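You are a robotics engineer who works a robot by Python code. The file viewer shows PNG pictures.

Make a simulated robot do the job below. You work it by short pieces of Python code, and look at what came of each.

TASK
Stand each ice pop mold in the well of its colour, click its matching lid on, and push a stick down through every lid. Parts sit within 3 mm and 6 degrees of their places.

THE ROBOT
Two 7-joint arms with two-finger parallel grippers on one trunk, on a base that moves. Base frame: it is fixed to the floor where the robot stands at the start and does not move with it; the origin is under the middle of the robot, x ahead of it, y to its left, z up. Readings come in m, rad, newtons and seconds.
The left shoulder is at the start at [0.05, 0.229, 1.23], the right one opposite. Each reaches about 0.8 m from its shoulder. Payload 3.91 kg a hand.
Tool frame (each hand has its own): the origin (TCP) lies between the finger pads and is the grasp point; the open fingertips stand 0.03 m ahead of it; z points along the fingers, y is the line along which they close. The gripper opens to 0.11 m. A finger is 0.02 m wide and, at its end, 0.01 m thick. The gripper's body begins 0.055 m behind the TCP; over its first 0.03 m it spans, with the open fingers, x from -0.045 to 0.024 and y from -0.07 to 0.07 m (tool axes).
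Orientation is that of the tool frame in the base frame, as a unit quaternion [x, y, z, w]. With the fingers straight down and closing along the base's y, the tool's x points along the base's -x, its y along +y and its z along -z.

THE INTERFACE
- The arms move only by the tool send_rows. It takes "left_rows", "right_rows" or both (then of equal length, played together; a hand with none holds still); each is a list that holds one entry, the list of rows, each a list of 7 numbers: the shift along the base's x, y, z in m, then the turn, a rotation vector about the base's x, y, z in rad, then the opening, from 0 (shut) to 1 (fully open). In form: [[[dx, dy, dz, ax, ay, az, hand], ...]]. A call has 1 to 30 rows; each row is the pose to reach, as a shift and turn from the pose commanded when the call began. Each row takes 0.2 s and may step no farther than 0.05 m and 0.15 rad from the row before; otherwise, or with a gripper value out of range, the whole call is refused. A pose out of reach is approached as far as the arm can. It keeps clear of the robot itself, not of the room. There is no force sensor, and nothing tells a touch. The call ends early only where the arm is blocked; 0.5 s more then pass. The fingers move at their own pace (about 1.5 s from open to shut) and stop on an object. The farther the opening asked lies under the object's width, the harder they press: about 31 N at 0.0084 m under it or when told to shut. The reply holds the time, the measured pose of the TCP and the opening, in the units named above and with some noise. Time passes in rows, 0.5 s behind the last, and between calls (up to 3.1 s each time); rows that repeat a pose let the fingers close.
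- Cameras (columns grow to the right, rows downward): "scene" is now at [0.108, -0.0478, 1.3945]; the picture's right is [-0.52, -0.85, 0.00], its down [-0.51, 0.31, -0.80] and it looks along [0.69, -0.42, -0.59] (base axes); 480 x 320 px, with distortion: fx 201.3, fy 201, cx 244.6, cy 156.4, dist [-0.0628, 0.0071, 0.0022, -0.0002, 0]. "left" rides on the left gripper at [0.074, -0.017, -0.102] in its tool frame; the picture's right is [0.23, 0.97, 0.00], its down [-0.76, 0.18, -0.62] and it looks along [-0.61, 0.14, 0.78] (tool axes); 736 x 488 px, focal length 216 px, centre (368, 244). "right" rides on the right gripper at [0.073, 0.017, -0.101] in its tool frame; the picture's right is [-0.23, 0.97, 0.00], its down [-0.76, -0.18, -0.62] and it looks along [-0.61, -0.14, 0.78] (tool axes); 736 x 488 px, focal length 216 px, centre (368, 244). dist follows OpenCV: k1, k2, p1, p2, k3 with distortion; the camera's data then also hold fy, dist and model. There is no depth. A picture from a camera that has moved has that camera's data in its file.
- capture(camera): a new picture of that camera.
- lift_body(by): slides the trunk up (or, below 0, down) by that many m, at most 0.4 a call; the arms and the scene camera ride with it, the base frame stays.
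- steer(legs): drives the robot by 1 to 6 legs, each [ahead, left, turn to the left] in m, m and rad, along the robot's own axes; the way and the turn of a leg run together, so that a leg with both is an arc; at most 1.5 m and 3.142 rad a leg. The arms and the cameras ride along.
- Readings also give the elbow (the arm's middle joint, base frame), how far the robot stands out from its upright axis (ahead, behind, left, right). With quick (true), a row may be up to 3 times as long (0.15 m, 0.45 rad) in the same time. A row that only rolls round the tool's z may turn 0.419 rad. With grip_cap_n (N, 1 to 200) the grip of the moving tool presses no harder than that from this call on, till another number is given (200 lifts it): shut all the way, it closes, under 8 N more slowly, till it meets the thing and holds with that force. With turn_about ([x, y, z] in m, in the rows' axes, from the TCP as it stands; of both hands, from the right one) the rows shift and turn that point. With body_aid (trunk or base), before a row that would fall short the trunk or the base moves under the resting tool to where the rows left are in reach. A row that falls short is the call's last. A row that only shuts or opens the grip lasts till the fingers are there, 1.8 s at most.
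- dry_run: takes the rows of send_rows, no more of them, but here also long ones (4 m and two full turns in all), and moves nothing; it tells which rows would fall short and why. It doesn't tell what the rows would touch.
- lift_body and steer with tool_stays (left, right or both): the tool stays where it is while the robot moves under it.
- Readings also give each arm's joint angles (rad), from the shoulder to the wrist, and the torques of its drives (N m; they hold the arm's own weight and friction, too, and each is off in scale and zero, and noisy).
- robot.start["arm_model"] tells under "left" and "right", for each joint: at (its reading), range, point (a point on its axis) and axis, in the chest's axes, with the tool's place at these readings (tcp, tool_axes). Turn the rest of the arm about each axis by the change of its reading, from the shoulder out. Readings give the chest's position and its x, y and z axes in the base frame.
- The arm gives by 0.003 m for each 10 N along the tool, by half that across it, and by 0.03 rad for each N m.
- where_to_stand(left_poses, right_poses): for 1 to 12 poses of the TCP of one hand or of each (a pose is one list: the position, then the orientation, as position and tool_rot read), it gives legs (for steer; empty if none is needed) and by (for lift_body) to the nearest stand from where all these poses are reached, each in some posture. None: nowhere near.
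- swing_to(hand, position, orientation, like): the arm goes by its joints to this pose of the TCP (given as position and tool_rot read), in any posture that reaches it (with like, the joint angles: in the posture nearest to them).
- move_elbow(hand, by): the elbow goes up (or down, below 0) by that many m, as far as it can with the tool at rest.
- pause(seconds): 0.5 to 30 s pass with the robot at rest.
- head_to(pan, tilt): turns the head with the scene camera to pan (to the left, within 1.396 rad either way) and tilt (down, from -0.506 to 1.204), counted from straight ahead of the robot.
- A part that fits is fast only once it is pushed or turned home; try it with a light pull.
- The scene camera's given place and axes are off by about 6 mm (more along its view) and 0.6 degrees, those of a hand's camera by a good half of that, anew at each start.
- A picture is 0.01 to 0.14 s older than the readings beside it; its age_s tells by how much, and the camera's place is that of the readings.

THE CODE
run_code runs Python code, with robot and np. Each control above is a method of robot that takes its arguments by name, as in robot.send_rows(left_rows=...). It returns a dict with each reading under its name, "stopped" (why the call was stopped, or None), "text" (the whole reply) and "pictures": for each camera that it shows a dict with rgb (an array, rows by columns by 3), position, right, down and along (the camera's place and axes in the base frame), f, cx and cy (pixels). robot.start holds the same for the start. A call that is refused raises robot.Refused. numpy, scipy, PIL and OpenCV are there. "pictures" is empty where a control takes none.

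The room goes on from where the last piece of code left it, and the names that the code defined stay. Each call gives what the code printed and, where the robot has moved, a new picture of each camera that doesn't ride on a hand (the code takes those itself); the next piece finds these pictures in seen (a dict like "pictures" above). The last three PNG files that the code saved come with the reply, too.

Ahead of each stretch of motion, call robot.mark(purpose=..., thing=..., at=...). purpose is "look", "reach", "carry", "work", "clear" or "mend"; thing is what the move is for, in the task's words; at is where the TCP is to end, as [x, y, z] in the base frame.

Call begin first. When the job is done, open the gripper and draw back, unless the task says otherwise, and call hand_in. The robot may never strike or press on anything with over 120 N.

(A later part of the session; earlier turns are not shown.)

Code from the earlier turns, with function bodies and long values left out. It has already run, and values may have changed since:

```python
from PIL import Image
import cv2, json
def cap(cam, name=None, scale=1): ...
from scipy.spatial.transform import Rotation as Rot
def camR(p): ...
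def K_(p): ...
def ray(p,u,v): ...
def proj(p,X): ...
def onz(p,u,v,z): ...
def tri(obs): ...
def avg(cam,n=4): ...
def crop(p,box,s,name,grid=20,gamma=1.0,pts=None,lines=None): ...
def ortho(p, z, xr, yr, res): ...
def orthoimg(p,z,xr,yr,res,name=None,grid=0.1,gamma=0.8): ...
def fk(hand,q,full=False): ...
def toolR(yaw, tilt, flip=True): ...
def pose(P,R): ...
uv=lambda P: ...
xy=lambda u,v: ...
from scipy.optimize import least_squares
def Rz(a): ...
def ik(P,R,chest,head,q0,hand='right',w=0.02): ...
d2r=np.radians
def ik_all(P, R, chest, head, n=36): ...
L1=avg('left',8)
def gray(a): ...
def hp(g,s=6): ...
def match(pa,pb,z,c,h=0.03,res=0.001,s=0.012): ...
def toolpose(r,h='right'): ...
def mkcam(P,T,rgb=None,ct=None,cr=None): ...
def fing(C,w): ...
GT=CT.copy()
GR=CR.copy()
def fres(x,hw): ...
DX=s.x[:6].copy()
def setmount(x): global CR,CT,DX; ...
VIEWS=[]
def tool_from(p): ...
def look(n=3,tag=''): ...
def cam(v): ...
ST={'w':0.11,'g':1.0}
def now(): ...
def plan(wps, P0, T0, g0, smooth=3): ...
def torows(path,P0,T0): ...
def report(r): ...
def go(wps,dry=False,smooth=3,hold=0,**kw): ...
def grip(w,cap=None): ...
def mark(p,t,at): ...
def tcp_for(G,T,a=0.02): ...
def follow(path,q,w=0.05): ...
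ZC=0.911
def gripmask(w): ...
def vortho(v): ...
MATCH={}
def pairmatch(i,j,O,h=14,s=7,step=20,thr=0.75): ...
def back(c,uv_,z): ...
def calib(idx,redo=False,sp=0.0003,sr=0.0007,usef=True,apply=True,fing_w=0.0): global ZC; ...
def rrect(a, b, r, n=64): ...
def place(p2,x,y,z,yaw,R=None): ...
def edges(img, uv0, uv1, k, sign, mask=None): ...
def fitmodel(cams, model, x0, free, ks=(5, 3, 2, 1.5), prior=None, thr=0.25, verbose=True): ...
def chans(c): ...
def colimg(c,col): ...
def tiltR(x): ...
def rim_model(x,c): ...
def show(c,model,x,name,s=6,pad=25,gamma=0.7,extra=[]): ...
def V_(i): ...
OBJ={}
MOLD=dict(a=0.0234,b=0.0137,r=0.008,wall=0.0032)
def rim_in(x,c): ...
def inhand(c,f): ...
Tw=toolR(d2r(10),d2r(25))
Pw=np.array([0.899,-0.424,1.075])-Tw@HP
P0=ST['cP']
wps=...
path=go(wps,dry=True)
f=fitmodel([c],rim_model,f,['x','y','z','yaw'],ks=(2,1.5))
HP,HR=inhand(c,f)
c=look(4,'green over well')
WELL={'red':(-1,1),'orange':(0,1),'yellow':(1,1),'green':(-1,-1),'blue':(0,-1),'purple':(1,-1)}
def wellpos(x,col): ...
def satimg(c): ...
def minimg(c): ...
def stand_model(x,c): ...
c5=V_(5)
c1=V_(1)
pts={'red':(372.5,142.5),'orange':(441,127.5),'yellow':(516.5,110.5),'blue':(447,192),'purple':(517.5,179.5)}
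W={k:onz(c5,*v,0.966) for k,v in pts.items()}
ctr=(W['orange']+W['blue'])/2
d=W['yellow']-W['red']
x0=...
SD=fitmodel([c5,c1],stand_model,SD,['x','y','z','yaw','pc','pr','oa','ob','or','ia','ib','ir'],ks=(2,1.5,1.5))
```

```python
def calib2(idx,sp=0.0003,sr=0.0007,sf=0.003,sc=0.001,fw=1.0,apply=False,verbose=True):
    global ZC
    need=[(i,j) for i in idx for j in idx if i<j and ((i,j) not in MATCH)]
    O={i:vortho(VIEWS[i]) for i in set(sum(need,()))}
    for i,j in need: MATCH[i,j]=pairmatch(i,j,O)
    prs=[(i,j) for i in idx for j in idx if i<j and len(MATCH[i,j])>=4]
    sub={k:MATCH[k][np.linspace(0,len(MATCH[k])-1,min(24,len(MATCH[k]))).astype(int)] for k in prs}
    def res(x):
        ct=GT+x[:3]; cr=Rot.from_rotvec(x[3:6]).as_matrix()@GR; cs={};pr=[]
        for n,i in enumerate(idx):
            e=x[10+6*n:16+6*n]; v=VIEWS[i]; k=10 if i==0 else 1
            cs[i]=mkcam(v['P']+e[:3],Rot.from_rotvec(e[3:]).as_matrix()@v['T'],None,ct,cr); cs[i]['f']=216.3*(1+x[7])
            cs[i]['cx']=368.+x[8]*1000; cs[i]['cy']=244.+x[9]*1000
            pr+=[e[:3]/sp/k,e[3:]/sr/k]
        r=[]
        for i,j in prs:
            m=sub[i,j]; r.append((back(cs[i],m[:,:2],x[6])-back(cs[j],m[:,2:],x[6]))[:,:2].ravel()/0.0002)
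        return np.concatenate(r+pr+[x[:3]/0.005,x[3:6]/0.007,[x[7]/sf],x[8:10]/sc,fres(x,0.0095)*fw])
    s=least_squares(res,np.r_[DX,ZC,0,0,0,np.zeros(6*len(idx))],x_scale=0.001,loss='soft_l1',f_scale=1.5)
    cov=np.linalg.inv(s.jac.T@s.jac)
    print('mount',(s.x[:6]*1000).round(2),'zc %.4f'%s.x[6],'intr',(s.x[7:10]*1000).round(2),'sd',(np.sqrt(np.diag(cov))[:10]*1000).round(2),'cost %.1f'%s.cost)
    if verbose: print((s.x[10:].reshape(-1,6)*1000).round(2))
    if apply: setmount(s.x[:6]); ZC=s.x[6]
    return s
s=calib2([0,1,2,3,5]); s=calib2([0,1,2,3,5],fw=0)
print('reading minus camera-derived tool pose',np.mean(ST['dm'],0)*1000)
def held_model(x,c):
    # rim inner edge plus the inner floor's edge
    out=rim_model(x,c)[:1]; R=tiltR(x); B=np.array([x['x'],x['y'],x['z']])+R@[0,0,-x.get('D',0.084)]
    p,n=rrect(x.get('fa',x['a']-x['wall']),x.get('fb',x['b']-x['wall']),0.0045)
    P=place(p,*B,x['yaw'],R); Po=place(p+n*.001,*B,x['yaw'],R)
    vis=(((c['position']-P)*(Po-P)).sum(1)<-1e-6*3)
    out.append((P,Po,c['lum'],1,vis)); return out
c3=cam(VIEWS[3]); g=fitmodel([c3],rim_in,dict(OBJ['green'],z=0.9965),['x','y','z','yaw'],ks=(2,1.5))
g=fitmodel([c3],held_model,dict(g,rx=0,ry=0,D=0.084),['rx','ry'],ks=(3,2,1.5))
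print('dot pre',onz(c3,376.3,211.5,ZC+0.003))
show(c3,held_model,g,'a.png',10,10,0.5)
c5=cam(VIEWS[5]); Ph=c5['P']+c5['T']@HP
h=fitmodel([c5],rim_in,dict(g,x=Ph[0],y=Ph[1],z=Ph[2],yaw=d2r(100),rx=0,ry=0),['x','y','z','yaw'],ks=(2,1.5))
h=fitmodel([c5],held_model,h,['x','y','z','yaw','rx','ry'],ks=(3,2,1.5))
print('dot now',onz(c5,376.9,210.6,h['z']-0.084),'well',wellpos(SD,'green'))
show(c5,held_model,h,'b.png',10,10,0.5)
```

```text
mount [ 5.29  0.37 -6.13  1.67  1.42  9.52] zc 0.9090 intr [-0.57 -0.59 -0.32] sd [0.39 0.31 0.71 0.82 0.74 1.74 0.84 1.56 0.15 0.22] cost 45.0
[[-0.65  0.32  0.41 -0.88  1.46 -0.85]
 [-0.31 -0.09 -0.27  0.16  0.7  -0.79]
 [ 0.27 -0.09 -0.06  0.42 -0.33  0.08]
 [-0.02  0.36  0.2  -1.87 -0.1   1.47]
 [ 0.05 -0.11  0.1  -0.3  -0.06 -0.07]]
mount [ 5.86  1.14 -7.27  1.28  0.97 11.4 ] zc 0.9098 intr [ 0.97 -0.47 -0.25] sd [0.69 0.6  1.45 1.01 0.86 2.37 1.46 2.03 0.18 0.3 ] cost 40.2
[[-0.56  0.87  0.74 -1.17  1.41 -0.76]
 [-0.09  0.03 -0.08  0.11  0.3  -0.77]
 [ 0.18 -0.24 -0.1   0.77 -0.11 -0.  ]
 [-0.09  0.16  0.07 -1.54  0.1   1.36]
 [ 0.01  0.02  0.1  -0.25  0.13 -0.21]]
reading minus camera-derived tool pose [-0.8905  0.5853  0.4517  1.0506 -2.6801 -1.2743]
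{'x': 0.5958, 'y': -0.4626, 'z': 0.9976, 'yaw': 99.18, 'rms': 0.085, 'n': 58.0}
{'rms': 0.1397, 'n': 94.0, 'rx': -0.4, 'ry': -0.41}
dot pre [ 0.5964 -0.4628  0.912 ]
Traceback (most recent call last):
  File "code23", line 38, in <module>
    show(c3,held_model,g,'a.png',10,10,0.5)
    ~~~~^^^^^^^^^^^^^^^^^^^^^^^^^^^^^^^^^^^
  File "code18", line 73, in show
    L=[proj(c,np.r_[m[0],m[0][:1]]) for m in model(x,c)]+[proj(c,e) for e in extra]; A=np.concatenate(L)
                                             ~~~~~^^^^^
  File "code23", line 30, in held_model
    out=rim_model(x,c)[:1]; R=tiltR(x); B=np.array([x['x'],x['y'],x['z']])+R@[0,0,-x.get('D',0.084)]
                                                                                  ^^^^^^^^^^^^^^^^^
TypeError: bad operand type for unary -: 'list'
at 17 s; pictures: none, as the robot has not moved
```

```python
print(np.array(ST['dm'])*1000)
def held_model(x,c):
    out=rim_model(x,c)[:1]; R=tiltR(x); B=np.array([x['x'],x['y'],x['z']])+R@[0,0,-0.084]
    p,n=rrect(x['a']-x['wall'],x['b']-x['wall'],0.0045)
    P=place(p,*B,x['yaw'],R); Po=place(p+n*.001,*B,x['yaw'],R)
    vis=(((c['position']-P)*(Po-P)).sum(1)<-1e-6*3)
    out.append((P,Po,c['lum'],1,vis)); return out
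g=fitmodel([c3],held_model,dict(g,rx=0,ry=0),['rx','ry'],ks=(3,2,1.5))
show(c3,held_model,g,'a.png',10,10,0.5)
c5=cam(VIEWS[5]); Ph=c5['P']+c5['T']@HP
h=fitmodel([c5],rim_in,dict(g,x=Ph[0],y=Ph[1],z=Ph[2],yaw=d2r(100),rx=0,ry=0),['x','y','z','yaw'],ks=(2,1.5))
h=fitmodel([c5],held_model,h,['x','y','z','yaw','rx','ry'],ks=(3,2,1.5))
print('dot now',onz(c5,376.9,210.6,h['z']-0.084),'well',wellpos(SD,'green'))
show(c5,held_model,h,'b.png',10,10,0.5)
```

```text
[[-1.5144  0.0021 -0.4188 -1.9861 -1.238  -0.7321]
 [-1.3894  0.8767  1.5368  2.8254 -1.4965 -2.5922]
 [-1.3114  0.7774  1.4812  3.1208 -4.6455  0.0563]
 [ 0.6532  0.6849 -0.7925  0.2422 -3.3402 -1.8291]]
{'rms': 0.1397, 'n': 94.0, 'rx': -0.4, 'ry': -0.41}
{'x': 0.8986, 'y': -0.4224, 'z': 1.0744, 'yaw': 99.68, 'rms': 0.0989, 'n': 42.0}
{'x': 0.8987, 'y': -0.4225, 'z': 1.0748, 'yaw': 99.61, 'rms': 0.1667, 'n': 78.0, 'rx': 0.24, 'ry': 0.49}
dot now [ 0.8987 -0.4221  0.9908] well [ 0.902  -0.4268  0.9606]
at 17 s; pictures: a.png, b.png
```

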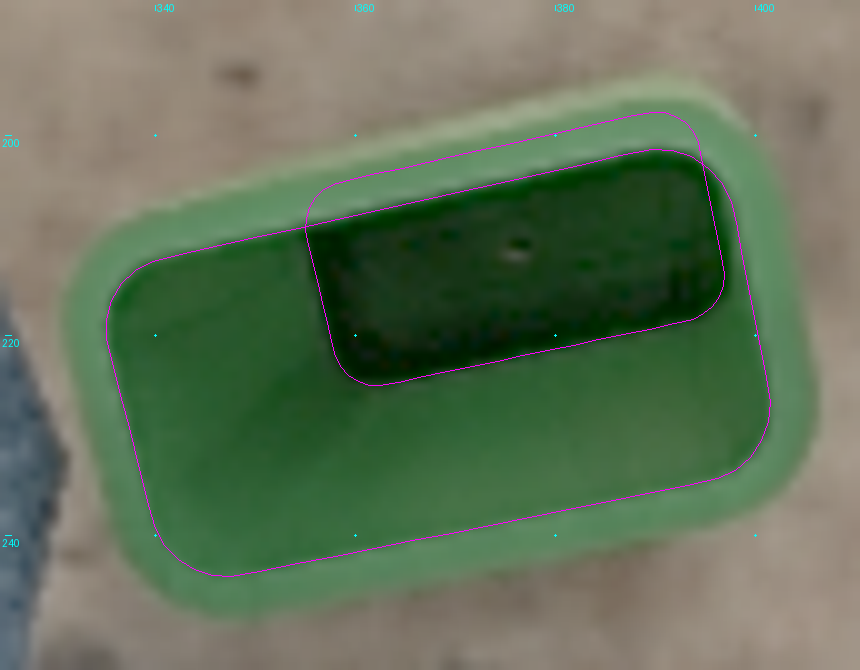

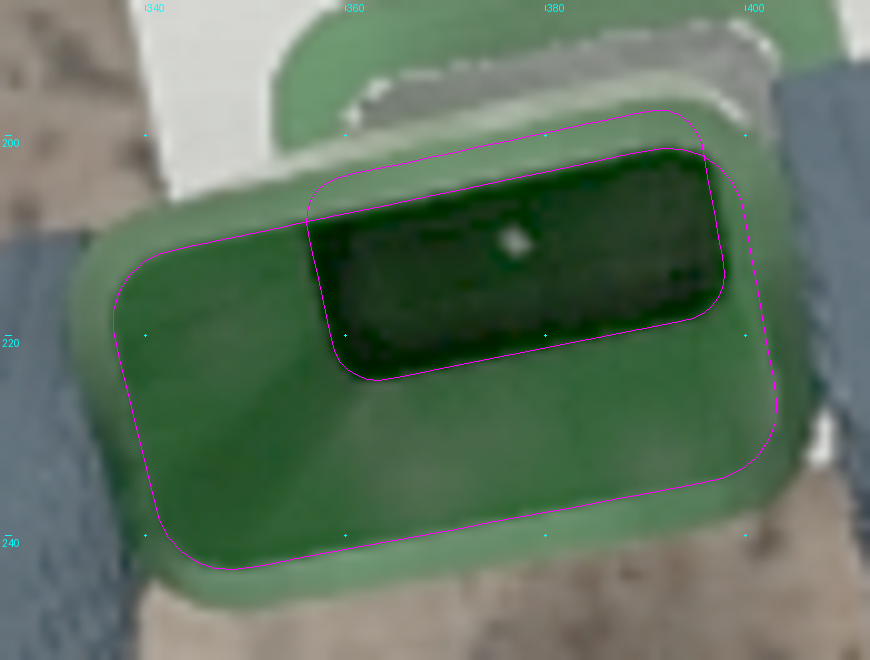

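```python
def corr(obj_now,obj_goal,Rfix=np.eye(3),c=None):
    # commanded pose that takes a point riding with the tool from obj_now to obj_goal and turns by Rfix
    P=ST['P'] if c is None else c['P']
    Pn=np.array(obj_goal)+Rfix@(P-np.array(obj_now))
    return ST['cP']+(Pn-P),Rfix@ST['cT']
top=np.array([h['x'],h['y'],h['z']]); w=wellpos(SD,'green')
Pc,Tc=corr(top,w+[0,0,0.087+0.005],Rz(SD['yaw']+np.pi/2-h['yaw']))
go([(Pc+[0,0,0.008],Tc,None,0.5),(Pc,Tc,None,0.5)])
c=look(4,'green mouth')
def heldmask(c,h,extra=3):
    m=gripmask(ST['w']); p,n=rrect(0.025,0.015,0.008,40); R=tiltR(h); t=np.array([h['x'],h['y'],h['z']])
    A=np.r_[proj(c,place(p,*t,h['yaw'],R)),proj(c,place(p,*(t+R@[0,0,-0.087]),h['yaw'],R))]
    mm=np.zeros_like(m); cv2.fillConvexPoly(mm,cv2.convexHull(A.astype(np.int32)),1); mm=cv2.dilate(mm,np.ones((2*extra+1,)*2,np.uint8))
    return m*(1-mm)
def carry_over(h,c0,c):
    HP,HR=inhand(c0,h); P=c['P']+c['T']@HP; R=c['T']@HR; yaw=np.arctan2(R[1,0],R[0,0]); rv=Rot.from_matrix(R@Rz(-yaw)).as_rotvec()
    return dict(h,x=P[0],y=P[1],z=P[2],yaw=yaw+rv[2],rx=rv[0],ry=rv[1])
h2=fitmodel([c],held_model,carry_over(h,c5,c),['x','y','z','yaw','rx','ry'],ks=(2,1.5))
c['mask']=heldmask(c,h2)
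S2=fitmodel([c],stand_model,SD,['x','y','z','yaw'],ks=(2,1.5))
print('well-top mm',(wellpos(S2,'green')-[h2['x'],h2['y'],h2['z']-0.087])*1000)
p,n=rrect(.024,.014,.008)
show(c,stand_model,dict(S2,cols=['green','red']),'a.png',9,25,0.8,extra=[place(p,h2['x'],h2['y'],h2['z']-.087,h2['yaw'])])
```

```text
t 17.6 stopped None P [ 0.8943 -0.4286  1.0577] w 0.0476 q [-0.8   2.23  0.26  1.32 -1.27  0.8   0.83] elbow [ 0.6063 -0.622   1.3483] v -0.507 chest [0.1242, -0.4475, 1.2276] tau [13.3, 6.41, 3.12, -2.9, -0.2, -0.45, -0.08]
  err to cmd mm [-0.1  0.3 -0.6] deg [-0.25 -0.13 -0.17]
   ["right joints allow a turn about the tool's z of: [2.443, -3.84]"]
{'x': 0.902, 'y': -0.4286, 'z': 1.0525, 'yaw': 98.27, 'rms': 0.1524, 'n': 71.0, 'rx': 0.18, 'ry': 0.48}
{'x': 0.9455, 'y': -0.4937, 'z': 0.96, 'yaw': 7.98, 'rms': 0.1659, 'n': 376.0}
well-top mm [ 1.2045  0.8982 -5.5337]
at 18 s; pictures: scene, a.png
```

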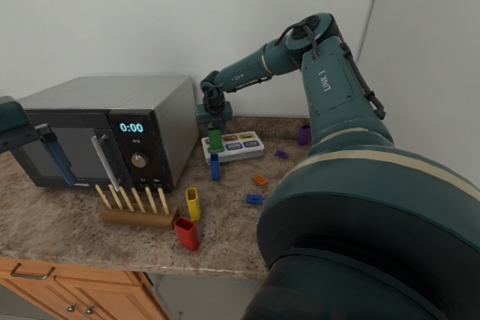

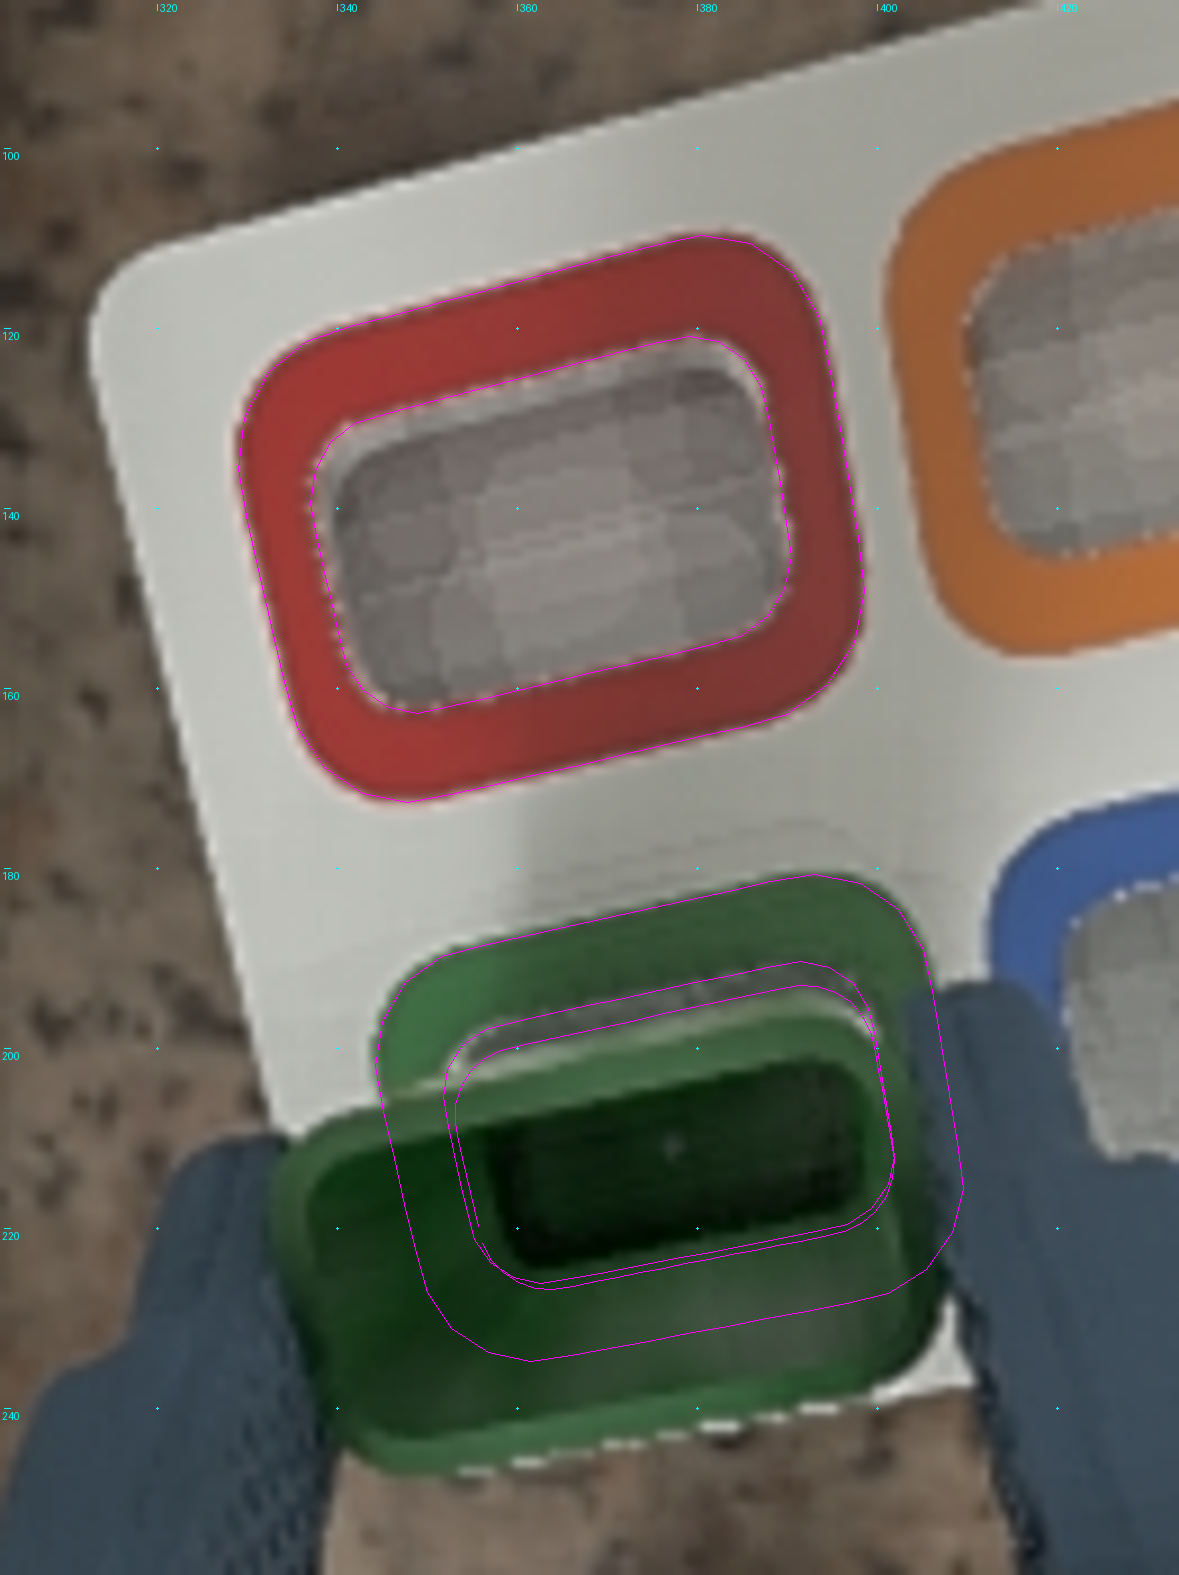

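```python
c6=c; HP,HR=inhand(c,h2)
P1=ST['cP']+[0.0012,0.0007,0]
go([(P1+[0,0,-0.002],None,None,0.1),(P1+[0,0,-0.014],None,None,0.15),(P1+[0,0,1.004-h2['z']],None,None,0.3)],smooth=2)
c=look(4,'green in')
h3=fitmodel([c],held_model,carry_over(h2,c6,c),['x','y','z','yaw','rx','ry'],ks=(3,2,1.5))
print('slip in hand mm',(inhand(c,h3)[0]-HP)*1000)
c['mask']=heldmask(c,h3)
S3=fitmodel([c],stand_model,SD,['x','y','z','yaw'],ks=(3,2,1.5))
print('top-well mm',-(wellpos(S3,'green')-[h3['x'],h3['y'],h3['z']])*1000)
crop(c,(260,60,620,300),4,'a.png',20,0.8)
```

```text
t 19.1 stopped None P [ 0.8953 -0.4263  1.014 ] w 0.0476 q [-0.92  2.25  0.27  1.3  -1.28  0.7   0.87] elbow [ 0.6144 -0.6066  1.3291] v -0.491 chest [0.1233, -0.4492, 1.2273] tau [9.99, 5.4, 1.8, -1.63, 0.0, -0.25, -0.12]
  err to cmd mm [-0.2  1.9  4.3] deg [-0.15 -0.21 -0.08]
   ["right joints allow a turn about the tool's z of: [2.443, -3.84]"]
{'x': 0.9032, 'y': -0.4249, 'z': 1.0147, 'yaw': 98.67, 'rms': 0.2197, 'n': 62.0, 'rx': -1.0, 'ry': -0.04}
slip in hand mm [ 2.7875 -1.2968 -5.222 ]
{'x': 0.945, 'y': -0.4926, 'z': 0.9596, 'yaw': 8.05, 'rms': 0.2026, 'n': 381.0}
top-well mm [ 0.5393  1.6368 55.1082]
at 19 s; pictures: scene, a.png
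```

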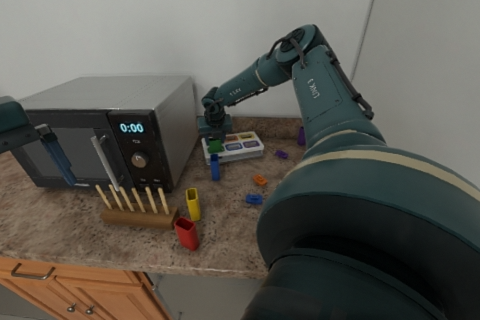

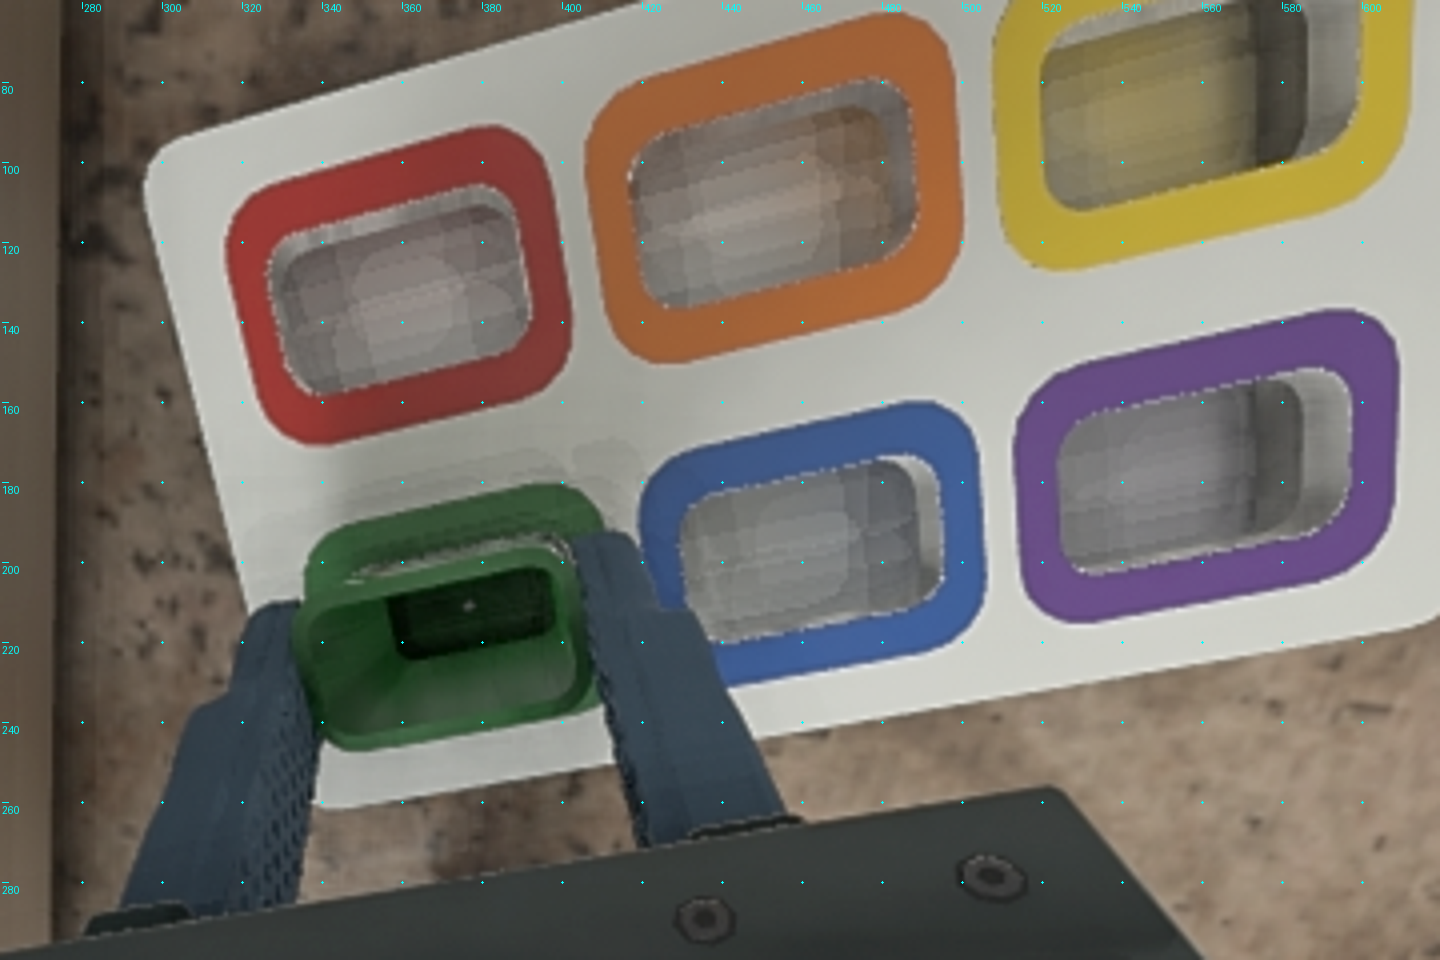

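```python
c7=c
h3=fitmodel([c],rim_in,carry_over(h2,c6,c),['x','y','z','yaw'],ks=(1.5,1.5)); print((inhand(c,h3)[0]-HP)*1000)
im=Image.new('RGB',(1400,620))
for k,cc in enumerate((c6,c7)):
    crop(cc,(325,185,412,255),8,'t.png',10,0.55); im.paste(Image.open('t.png'),(k*700,0))
im.save('a.png')
cl=dict(L1); 
def sbox(z,ha=0.115,hb=0.072):
    p,n=rrect(ha,hb,0.008); P=place(p,SD['x'],SD['y'],z,SD['yaw']+np.pi/2); return np.r_[P,P[:1]]
c1=V_(1)
crop(c1,(225,205,355,295),10,'b.png',10,0.7,lines=[proj(c1,sbox(z))[::1] for z in(0.9605,0.909)])
crop(L1,(0,70,115,210),8,'c.png',10,0.7)
```

```text
Traceback (most recent call last):
  File "code27", line 3, in <module>
    h3=fitmodel([c],rim_in,carry_over(h2,c6,c),['x','y','z','yaw'],ks=(1.5,1.5)); print((inhand(c,h3)[0]-HP)*1000)
  File "code18", line 48, in fitmodel
    s=least_squares(res,[x[f] for f in free],x_scale=0.001,loss='cauchy',f_scale=0.4); x.update(zip(free,s.x))
  File "code18", line 47, in res
    return np.concatenate(r)
           ~~~~~~~~~~~~~~^^^
ValueError: need at least one array to concatenate
at 19 s; pictures: none, as the robot has not moved
```

```python
c.pop('mask',None)
h3=fitmodel([c],rim_in,carry_over(h2,c6,c),['x','y','z','yaw'],ks=(1.5,1.5)); print((inhand(c,h3)[0]-HP)*1000)
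im=Image.new('RGB',(1400,620))
for k,cc in enumerate((c6,c7)):
    crop(cc,(325,185,412,255),8,'t.png',10,0.55); im.paste(Image.open('t.png'),(k*700,0))
im.save('a.png')
def sbox(z,ha=0.115,hb=0.072):
    p,n=rrect(ha,hb,0.008); P=place(p,SD['x'],SD['y'],z,SD['yaw']+np.pi/2); return np.r_[P,P[:1]]
c1=V_(1)
crop(c1,(225,205,355,295),10,'b.png',10,0.7,lines=[proj(c1,sbox(z))[::1] for z in(0.9605,0.909)])
crop(L1,(0,70,115,210),8,'c.png',10,0.7)
```

```text
{'x': 0.903, 'y': -0.4261, 'z': 1.0082, 'yaw': 98.43, 'rms': 0.0709, 'n': 26.0}
[-0.2855 -0.1573  0.524 ]
at 19 s; pictures: a.png, b.png, c.png
```

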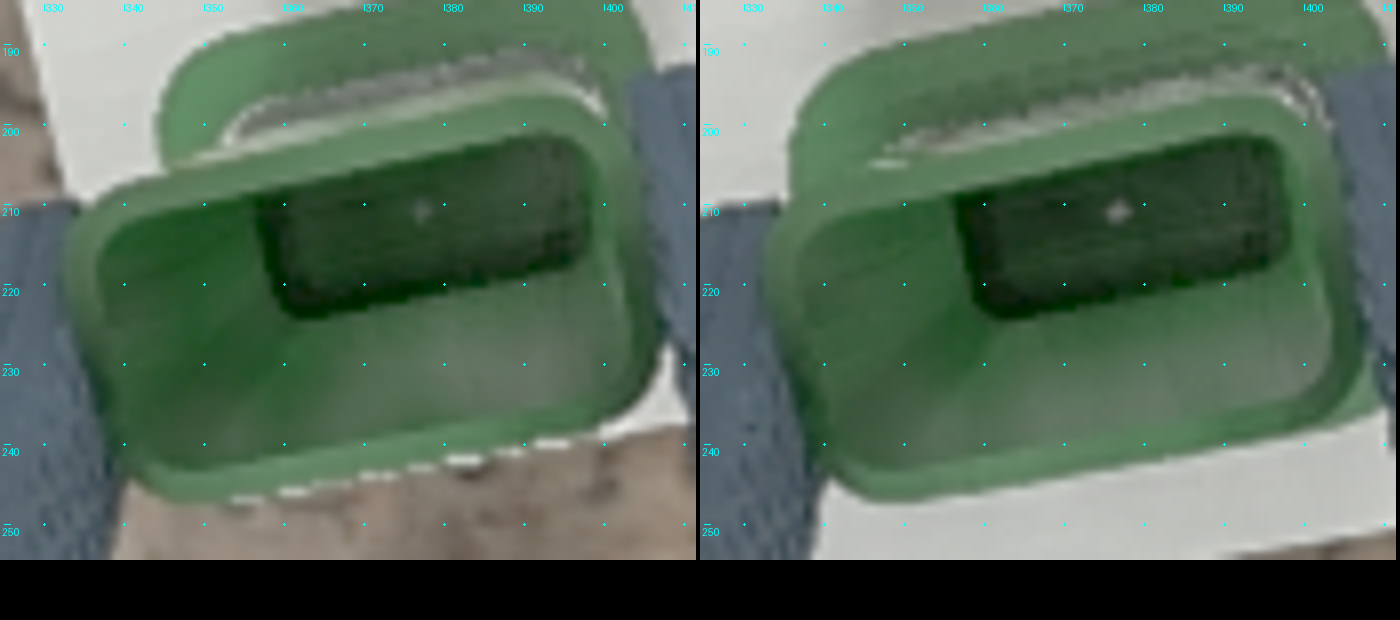

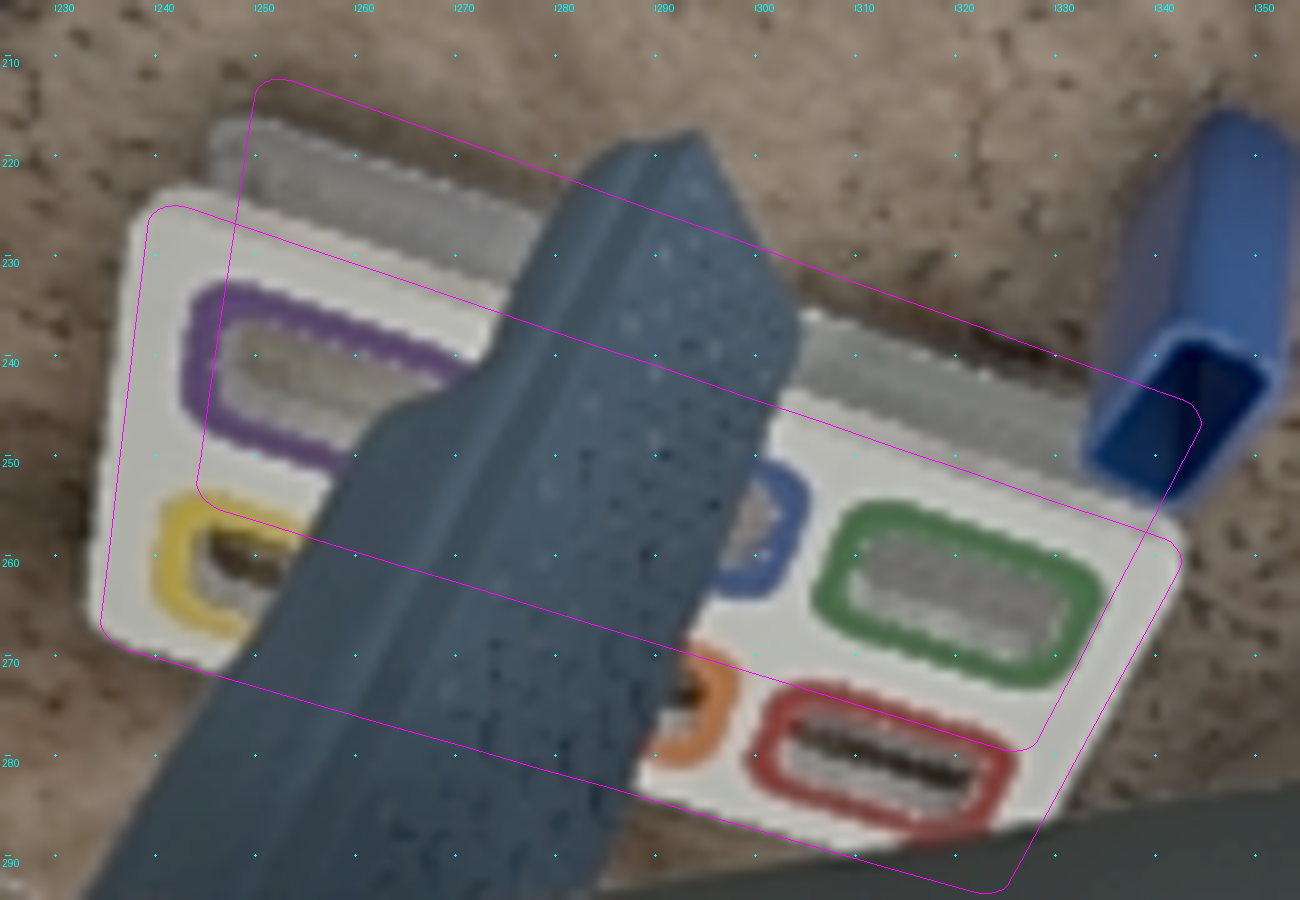

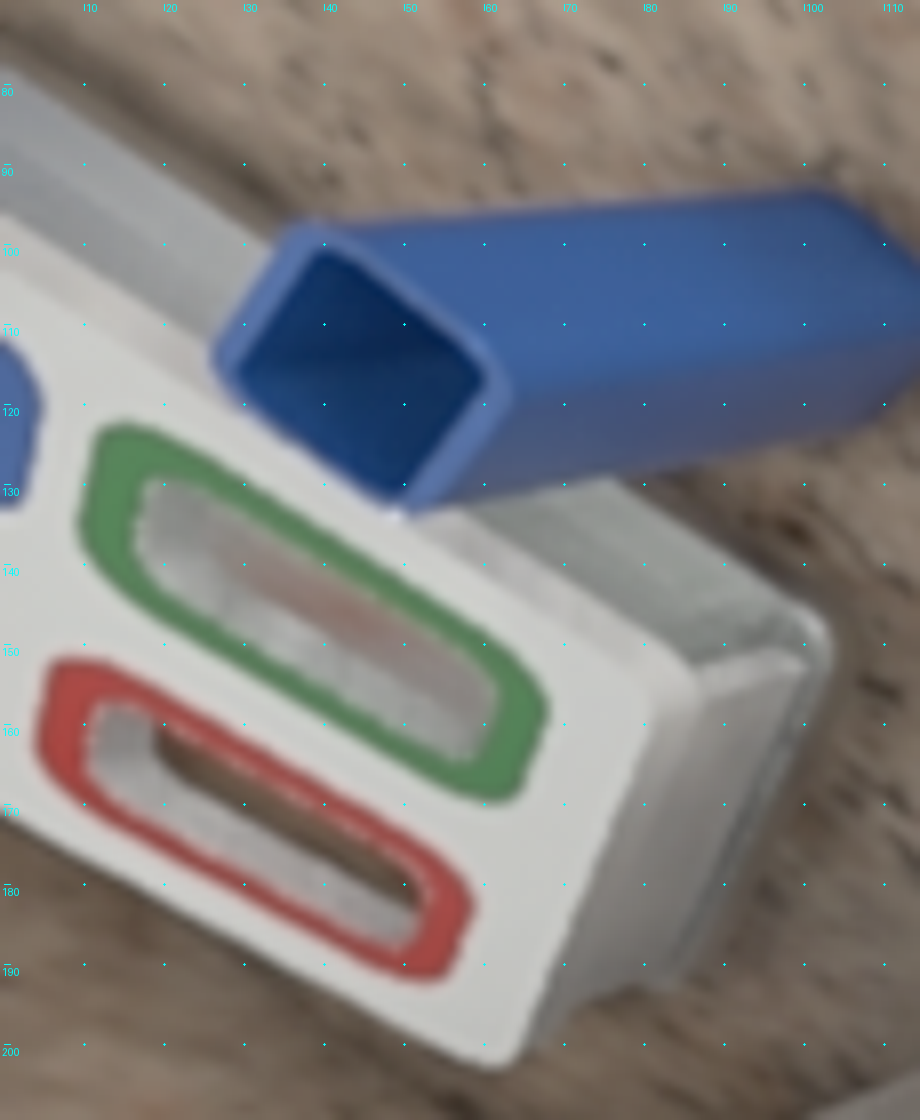

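```python
ZM=1.0083; SD.update(x=0.945,y=-0.493,z=0.960,yaw=d2r(8.05))
def release(w,dz=0.0,rows=2):
    r=robot.send_rows(right_rows=[[[0,0,float(dz),0,0,0,ST['g']]]*(1 if dz else 0)+[[0,0,float(dz),0,0,0,float(w/0.11)]]])
    ST['g']=w/0.11; ST['cP']=ST['cP']+[0,0,dz]; report(r)
mark('clear','green mold',ST['cP']+[0,0,0.05])
release(0.060,0.003)
c=look(3,'green released'); f=fitmodel([c],rim_in,dict(h3,z=ZM),['x','y','yaw'],ks=(2,1.5)); OBJ['green']=f; print(wellpos(SD,'green'))
f=OBJ['red']; Tg=toolR(f['yaw']+np.pi/2,d2r(27)); Pg=tcp_for([f['x'],f['y'],0.997-0.012],Tg)
P0=ST['cP']
wps=[(P0+[0,0,0.05],None,0.060),(np.r_[0.83,-0.44,1.09],toolR(d2r(25),d2r(26)),0.064),(Pg+[0.03,-0.01,0.085],toolR(d2r(135),d2r(27)),0.07),(Pg+[0,0,0.055],Tg,0.07)]
path=go(wps,dry=True); q=follow(path[::3]+[(Pg,Tg,0)],ST['q'])
```

```text
t 19.9 stopped None P [ 0.8954 -0.4288  1.0131] w 0.0596 q [-0.92  2.24  0.26  1.31 -1.29  0.69  0.88] elbow [ 0.6139 -0.6116  1.3333] v -0.496 chest [0.1237, -0.4463, 1.2267] tau [13.67, 5.75, 2.95, -3.06, -0.1, -0.27, -0.1]
  err to cmd mm [-0.2 -0.6  0.4] deg [-0.11 -0.33  0.05]
   ["right joints allow a turn about the tool's z of: [2.443, -3.84]"]
{'x': 0.9028, 'y': -0.4273, 'yaw': 98.87, 'rms': 0.1919, 'n': 37.0}
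[ 0.9026 -0.427   0.96  ]
21 rows: every row is in reach
[ 0.896 -0.428  1.025] [-0.9   2.24  0.26  1.31 -1.28  0.71  0.86] 0.0000 [ 0.61 -0.61  1.34] v -0.50
[ 0.841 -0.437  1.084] [-0.49  2.12  0.12  1.61 -1.38  0.79  0.7 ] 0.0001 [ 0.58 -0.68  1.37] v -0.57
[ 0.783 -0.426  1.09 ] [-0.25  1.97  0.03  1.81 -1.38  0.83  0.34] 0.0001 [ 0.57 -0.73  1.34] v -0.62
[ 0.73  -0.41   1.089] [-0.11  1.85  0.01  1.91 -1.31  0.92 -0.06] 0.0001 [ 0.56 -0.75  1.31] v -0.64
[ 0.678 -0.394  1.089] [-0.13  1.78  0.09  1.98 -1.21  1.01 -0.42] 0.0000 [ 0.57 -0.75  1.29] v -0.64
[ 0.625 -0.378  1.088] [-0.31  1.84  0.24  2.03 -1.04  1.04 -0.78] 0.0001 [ 0.57 -0.74  1.31] v -0.63
[ 0.57  -0.361  1.077] [-0.53  1.96  0.41  2.08 -0.91  1.03 -1.11] 0.0001 [ 0.59 -0.7   1.33] v -0.59
[ 0.548 -0.354  1.003] [-0.81  2.05  0.44  2.08 -0.95  0.82 -1.25] 0.0001 [ 0.61 -0.66  1.32] v -0.55
at 20 s; pictures: scene
```

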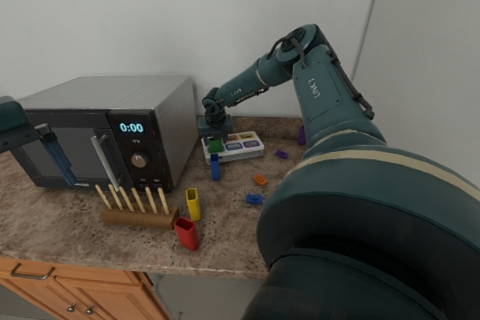

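```python
mark('reach','red mold',Pg)
go(wps)
c=look(3,'red hover'); c['mask']=gripmask(ST['w'])
f=fitmodel([c],rim_model,dict(OBJ['red'],**MOLD),['x','y','yaw'],ks=(3,2,1.5)); 
fitmodel([c],rim_model,f,['x','y','z','yaw'],ks=(1.5,))
crop(c,(0,0,736,330),2,'a.png',40,0.8,lines=[proj(c,m[0]) for m in rim_model(f,c)])
```

```text
t 24.4 stopped None P [ 0.5464 -0.3517  1.0565] w 0.0699 q [-0.66  2.03  0.46  2.1  -0.9   0.96 -1.2 ] elbow [ 0.5964 -0.6807  1.3354] v -0.567 chest [0.1244, -0.4485, 1.2324] tau [9.26, 5.23, 3.48, -0.49, 0.28, -0.28, -0.06]
  err to cmd mm [-2.1  1.9 -1.3] deg [ 0.06 -0.1  -0.21]
   ["right joints allow a turn about the tool's z of: [4.887, -1.92]"]
{'x': 0.5389, 'y': -0.3466, 'yaw': 55.33, 'rms': 0.1438, 'n': 120.0}
{'x': 0.5389, 'y': -0.3467, 'z': 0.9965, 'yaw': 55.32, 'rms': 0.1214, 'n': 120.0}
at 24 s; pictures: scene, a.png
```

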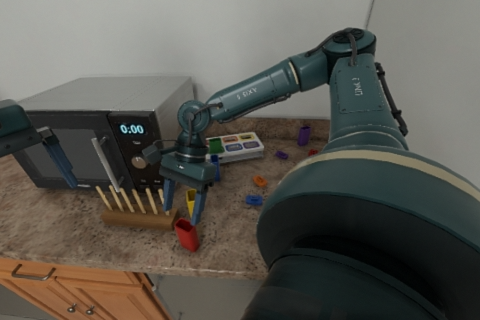

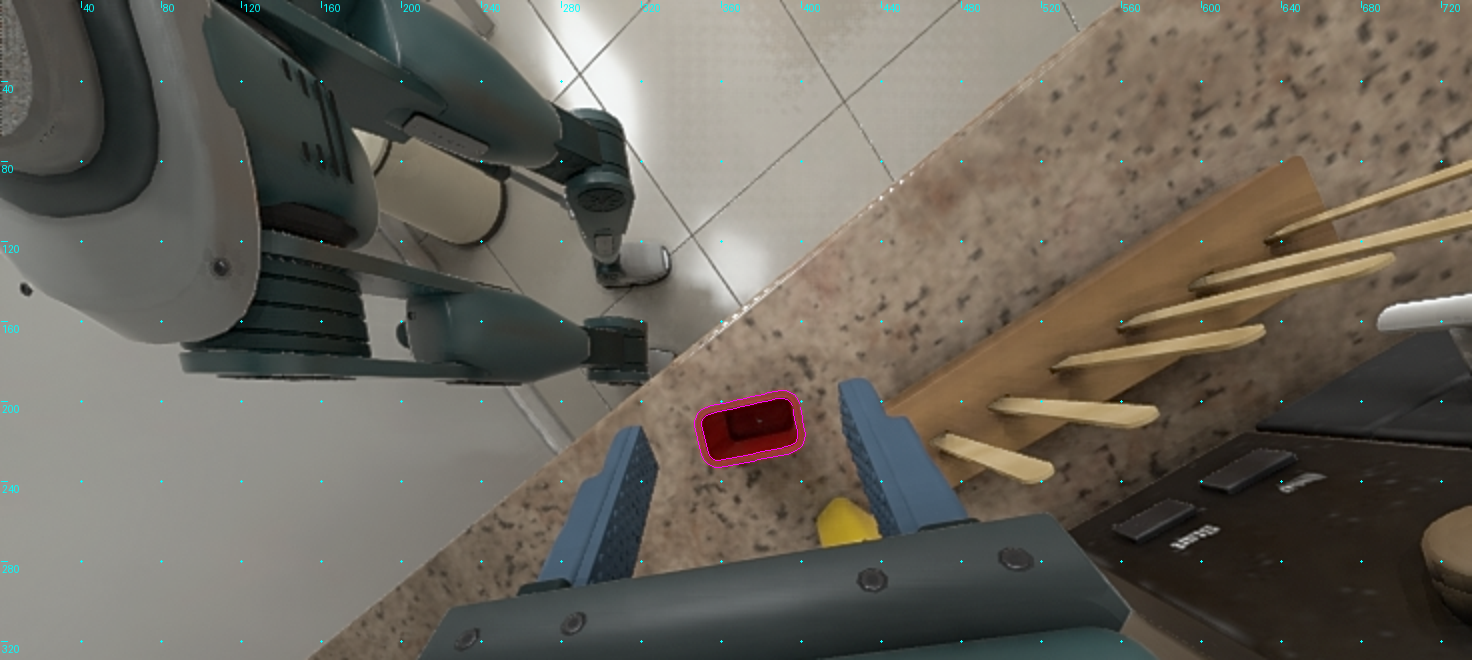

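```python
print(ST['r']['right_position'],ST['cP'],ST['P'],ST['r']['robot x, y, heading'])
def aim_grasp(c,f,tilt,depth=0.012,lean=None):
    ln=f['yaw']+np.pi/2
    cur=np.arctan2(c['T'][1,0],c['T'][0,0])
    if np.cos(ln-cur)<0: ln+=np.pi
    Tg=toolR(ln,tilt); Pg=tcp_for([f['x'],f['y'],f['z']-depth],Tg)
    Rf=Tg@c['T'].T
    return ST['cP']+(Pg-c['P']),Rf@ST['cT']
def go_grip(wps,cap,thing):
    path=plan(wps,ST['cP'],ST['cT'],ST['g'],3); path+=[path[-1]]; path.append((path[-1][0],path[-1][1],0.0))
    r=robot.send_rows(right_rows=[torows(path,ST['cP'],ST['cT'])],grip_cap_n=cap)
    ST['cP'],ST['cT'],ST['g']=path[-1]; report(r); return r
Pc,Tc=aim_grasp(c,f,d2r(27)); print(Pc-ST['cP'])
cprev=c
go_grip([(Pc+[0,0,0.03],Tc,0.068,0.6),(Pc,Tc,0.064,0.5)],14,'red mold')
c=look(3,'red held')
HP0=np.array([0.012*np.sin(d2r(27)),0,0.02-0.012*np.cos(d2r(27))]); t=c['P']+c['T']@HP0
h=fitmodel([c],rim_in,dict(f,x=t[0],y=t[1],z=t[2]),['x','y','yaw'],ks=(3,2,1.5))
h=fitmodel([c],rim_in,h,['x','y','z','yaw'],ks=(1.5,))
HP,HR=inhand(c,h); print(HP,HP0)
show(c,held_model,h,'a.png',8,30,0.55); cH=c
```

```text
[0.5489, -0.3521, 1.0573] [ 0.5485 -0.3536  1.0578] [ 0.5464 -0.3517  1.0565] [0.1249, -0.4452, 0.814]
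[-0.0001 -0.     -0.0535]
t 27.1 stopped None P [ 0.5484 -0.3529  1.0042] w 0.0479 q [-0.81  2.06  0.44  2.08 -0.95  0.82 -1.25] elbow [ 0.608  -0.6629  1.3231] v -0.547 chest [0.1244, -0.4484, 1.2324] tau [9.34, 4.76, 3.43, -0.19, 0.24, -0.24, -0.12]
  err to cmd mm [ 0.   0.7 -0.2] deg [ 0.06 -0.16 -0.19]
   ["right joints allow a turn about the tool's z of: [4.887, -1.745]"]
{'x': 0.541, 'y': -0.3464, 'yaw': 55.11, 'rms': 0.2291, 'n': 55.0}
{'x': 0.541, 'y': -0.3466, 'z': 0.9974, 'yaw': 55.16, 'rms': 0.1179, 'n': 55.0}
[0.0056 0.001  0.0104] [0.0054 0.     0.0093]
at 27 s; pictures: scene, a.png
```

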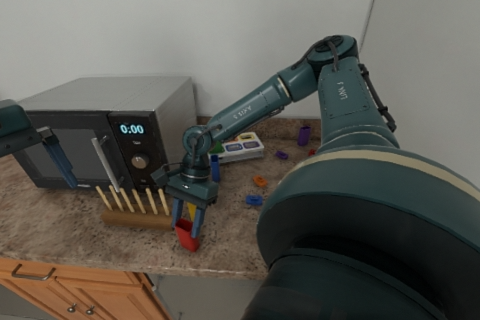

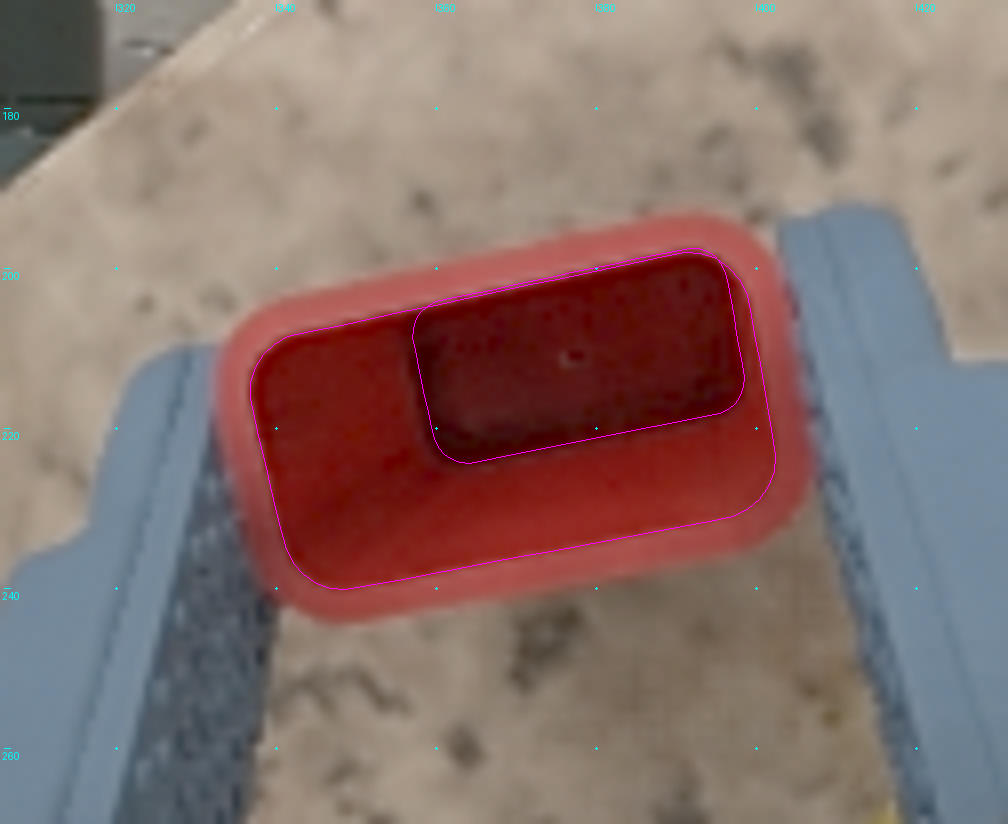

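```python
def mouth_pose(col,HP,HR,gap=0.007):
    Ro=Rz(SD['yaw']+np.pi/2); T=Ro@HR.T
    if T[0,0]<0: T=Rz(np.pi)@T
    return wellpos(SD,col)+[0,0,0.087+gap]-T@HP,T
def at_mouth(col,h,cH):
    c=look(4,col+' mouth')
    h2=fitmodel([c],held_model,carry_over(h,cH,c),['x','y','yaw','rx','ry'],ks=(2,1.5))
    c['mask']=heldmask(c,h2)
    cols=[k for k in WELL if k not in FILLED]
    S2=fitmodel([c],stand_model,dict(SD,cols=cols),['x','y','yaw'],ks=(3,2,1.5))
    S2=fitmodel([c],stand_model,S2,['x','y','z','yaw'],ks=(1.5,),prior={'z':(SD['z'],0.001)})
    top=np.array([h2['x'],h2['y'],h2['z']]); bot=top+tiltR(h2)@[0,0,-0.087]; w=wellpos(S2,col)
    print('well-top',((w-top)*1000).round(2),'well-bottom',((w-bot)*1000).round(2),'dyaw',np.degrees((S2['yaw']+np.pi/2-h2['yaw']+np.pi/2)%np.pi-np.pi/2).round(2))
    p,n=rrect(.024,.014,.008)
    show(c,stand_model,S2,'a.png',6,25,0.7,extra=[place(p,*bot,h2['yaw'])]+[proj_ for proj_ in [m[0] for m in held_model(h2,c)]])
    c.pop('mask'); return c,h2,S2,top,bot,w
FILLED={'green'}
Pw,Tw=mouth_pose('red',HP,HR); P0=ST['cP']; t=d2r(27)
wps=[(P0+[0,0,0.11],None),(np.r_[0.70,-0.43,1.125],toolR(d2r(85),t)),(np.r_[0.88,-0.435,1.125],toolR(d2r(20),t)),(np.r_[Pw[:2],1.122],Tw),(Pw,Tw,None,0.55)]
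path=go(wps,dry=True); q=follow(path[::3]+[path[-1]],ST['q'])
```

```text
25 rows: every row is in reach
[ 0.548 -0.354  1.017] [-0.77  2.05  0.45  2.09 -0.94  0.87 -1.25] 0.0000 [ 0.6  -0.67  1.32] v -0.55
[ 0.56  -0.359  1.112] [-0.48  1.97  0.47  2.08 -0.85  1.13 -1.12] 0.0001 [ 0.58 -0.71  1.34] v -0.59
[ 0.617 -0.388  1.119] [-0.3   1.73  0.4   2.04 -1.07  1.24 -0.77] 0.0001 [ 0.57 -0.75  1.28] v -0.64
[ 0.675 -0.417  1.123] [-0.26  1.52  0.5   1.98 -1.32  1.38 -0.44] 0.0001 [ 0.56 -0.77  1.22] v -0.66
[ 0.736 -0.431  1.125] [-0.27  1.55  0.5   1.87 -1.46  1.32 -0.14] 0.0000 [ 0.56 -0.77  1.23] v -0.66
[ 0.801 -0.433  1.125] [-0.41  1.74  0.48  1.71 -1.5   1.14  0.21] 0.0001 [ 0.57 -0.75  1.28] v -0.63
[ 0.866 -0.434  1.125] [-0.62  1.97  0.49  1.48 -1.48  1.03  0.55] 0.0001 [ 0.59 -0.7   1.32] v -0.58
[ 0.954 -0.419  1.108] [-1.03  2.24  0.62  0.94 -1.26  0.98  0.59] 0.0002 [ 0.62 -0.6   1.32] v -0.48
[ 0.958 -0.418  1.061] [-1.14  2.25  0.63  0.92 -1.25  0.89  0.61] 0.0000 [ 0.63 -0.59  1.3 ] v -0.47
[ 0.958 -0.418  1.061] [-1.14  2.25  0.63  0.92 -1.25  0.89  0.61] 0.0000 [ 0.63 -0.59  1.3 ] v -0.47
at 27 s; pictures: scene
```

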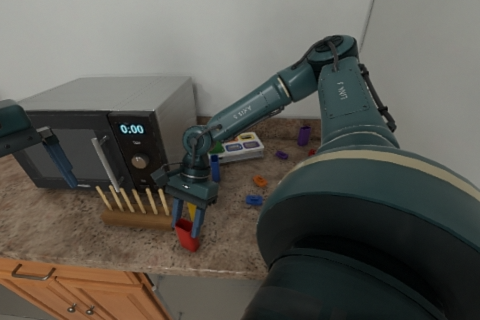

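```python
mark('carry','red mold',Pw-[0,0,0.046])
go(wps)
c,h2,S2,top,bot,w=at_mouth('red',h,cH)
go([(ST['cP']-[0,0,0.047],None,None,0.3)],dry=True);
```

```text
t 32.6 stopped None P [ 0.9573 -0.4178  1.0607] w 0.0479 q [-1.08  2.3   0.45  0.92 -1.09  0.83  0.58] elbow [ 0.623  -0.5777  1.3143] v -0.461 chest [0.1243, -0.4479, 1.23] tau [16.22, 4.31, 2.42, -3.24, -0.11, -0.46, -0.17]
  err to cmd mm [-0.3  0.4 -0. ] deg [ 0.11 -0.17  0.05]
   ["right joints allow a turn about the tool's z of: [2.618, -3.491]"]
{'x': 0.967, 'y': -0.4173, 'yaw': -81.85, 'rms': 0.1656, 'n': 77.0, 'rx': 0.66, 'ry': 0.19}
{'x': 0.9457, 'y': -0.4931, 'yaw': 8.0, 'rms': 0.1897, 'n': 191.0}
{'x': 0.9457, 'y': -0.4927, 'z': 0.9608, 'yaw': 8.04, 'rms': 0.1203, 'n': 192.0}
well-top [  1.06  -0.2  -93.22] well-bottom [ 1.34 -1.2  -6.23] dyaw -0.1
6 rows: every row is in reach
at 33 s; pictures: scene, a.png
```

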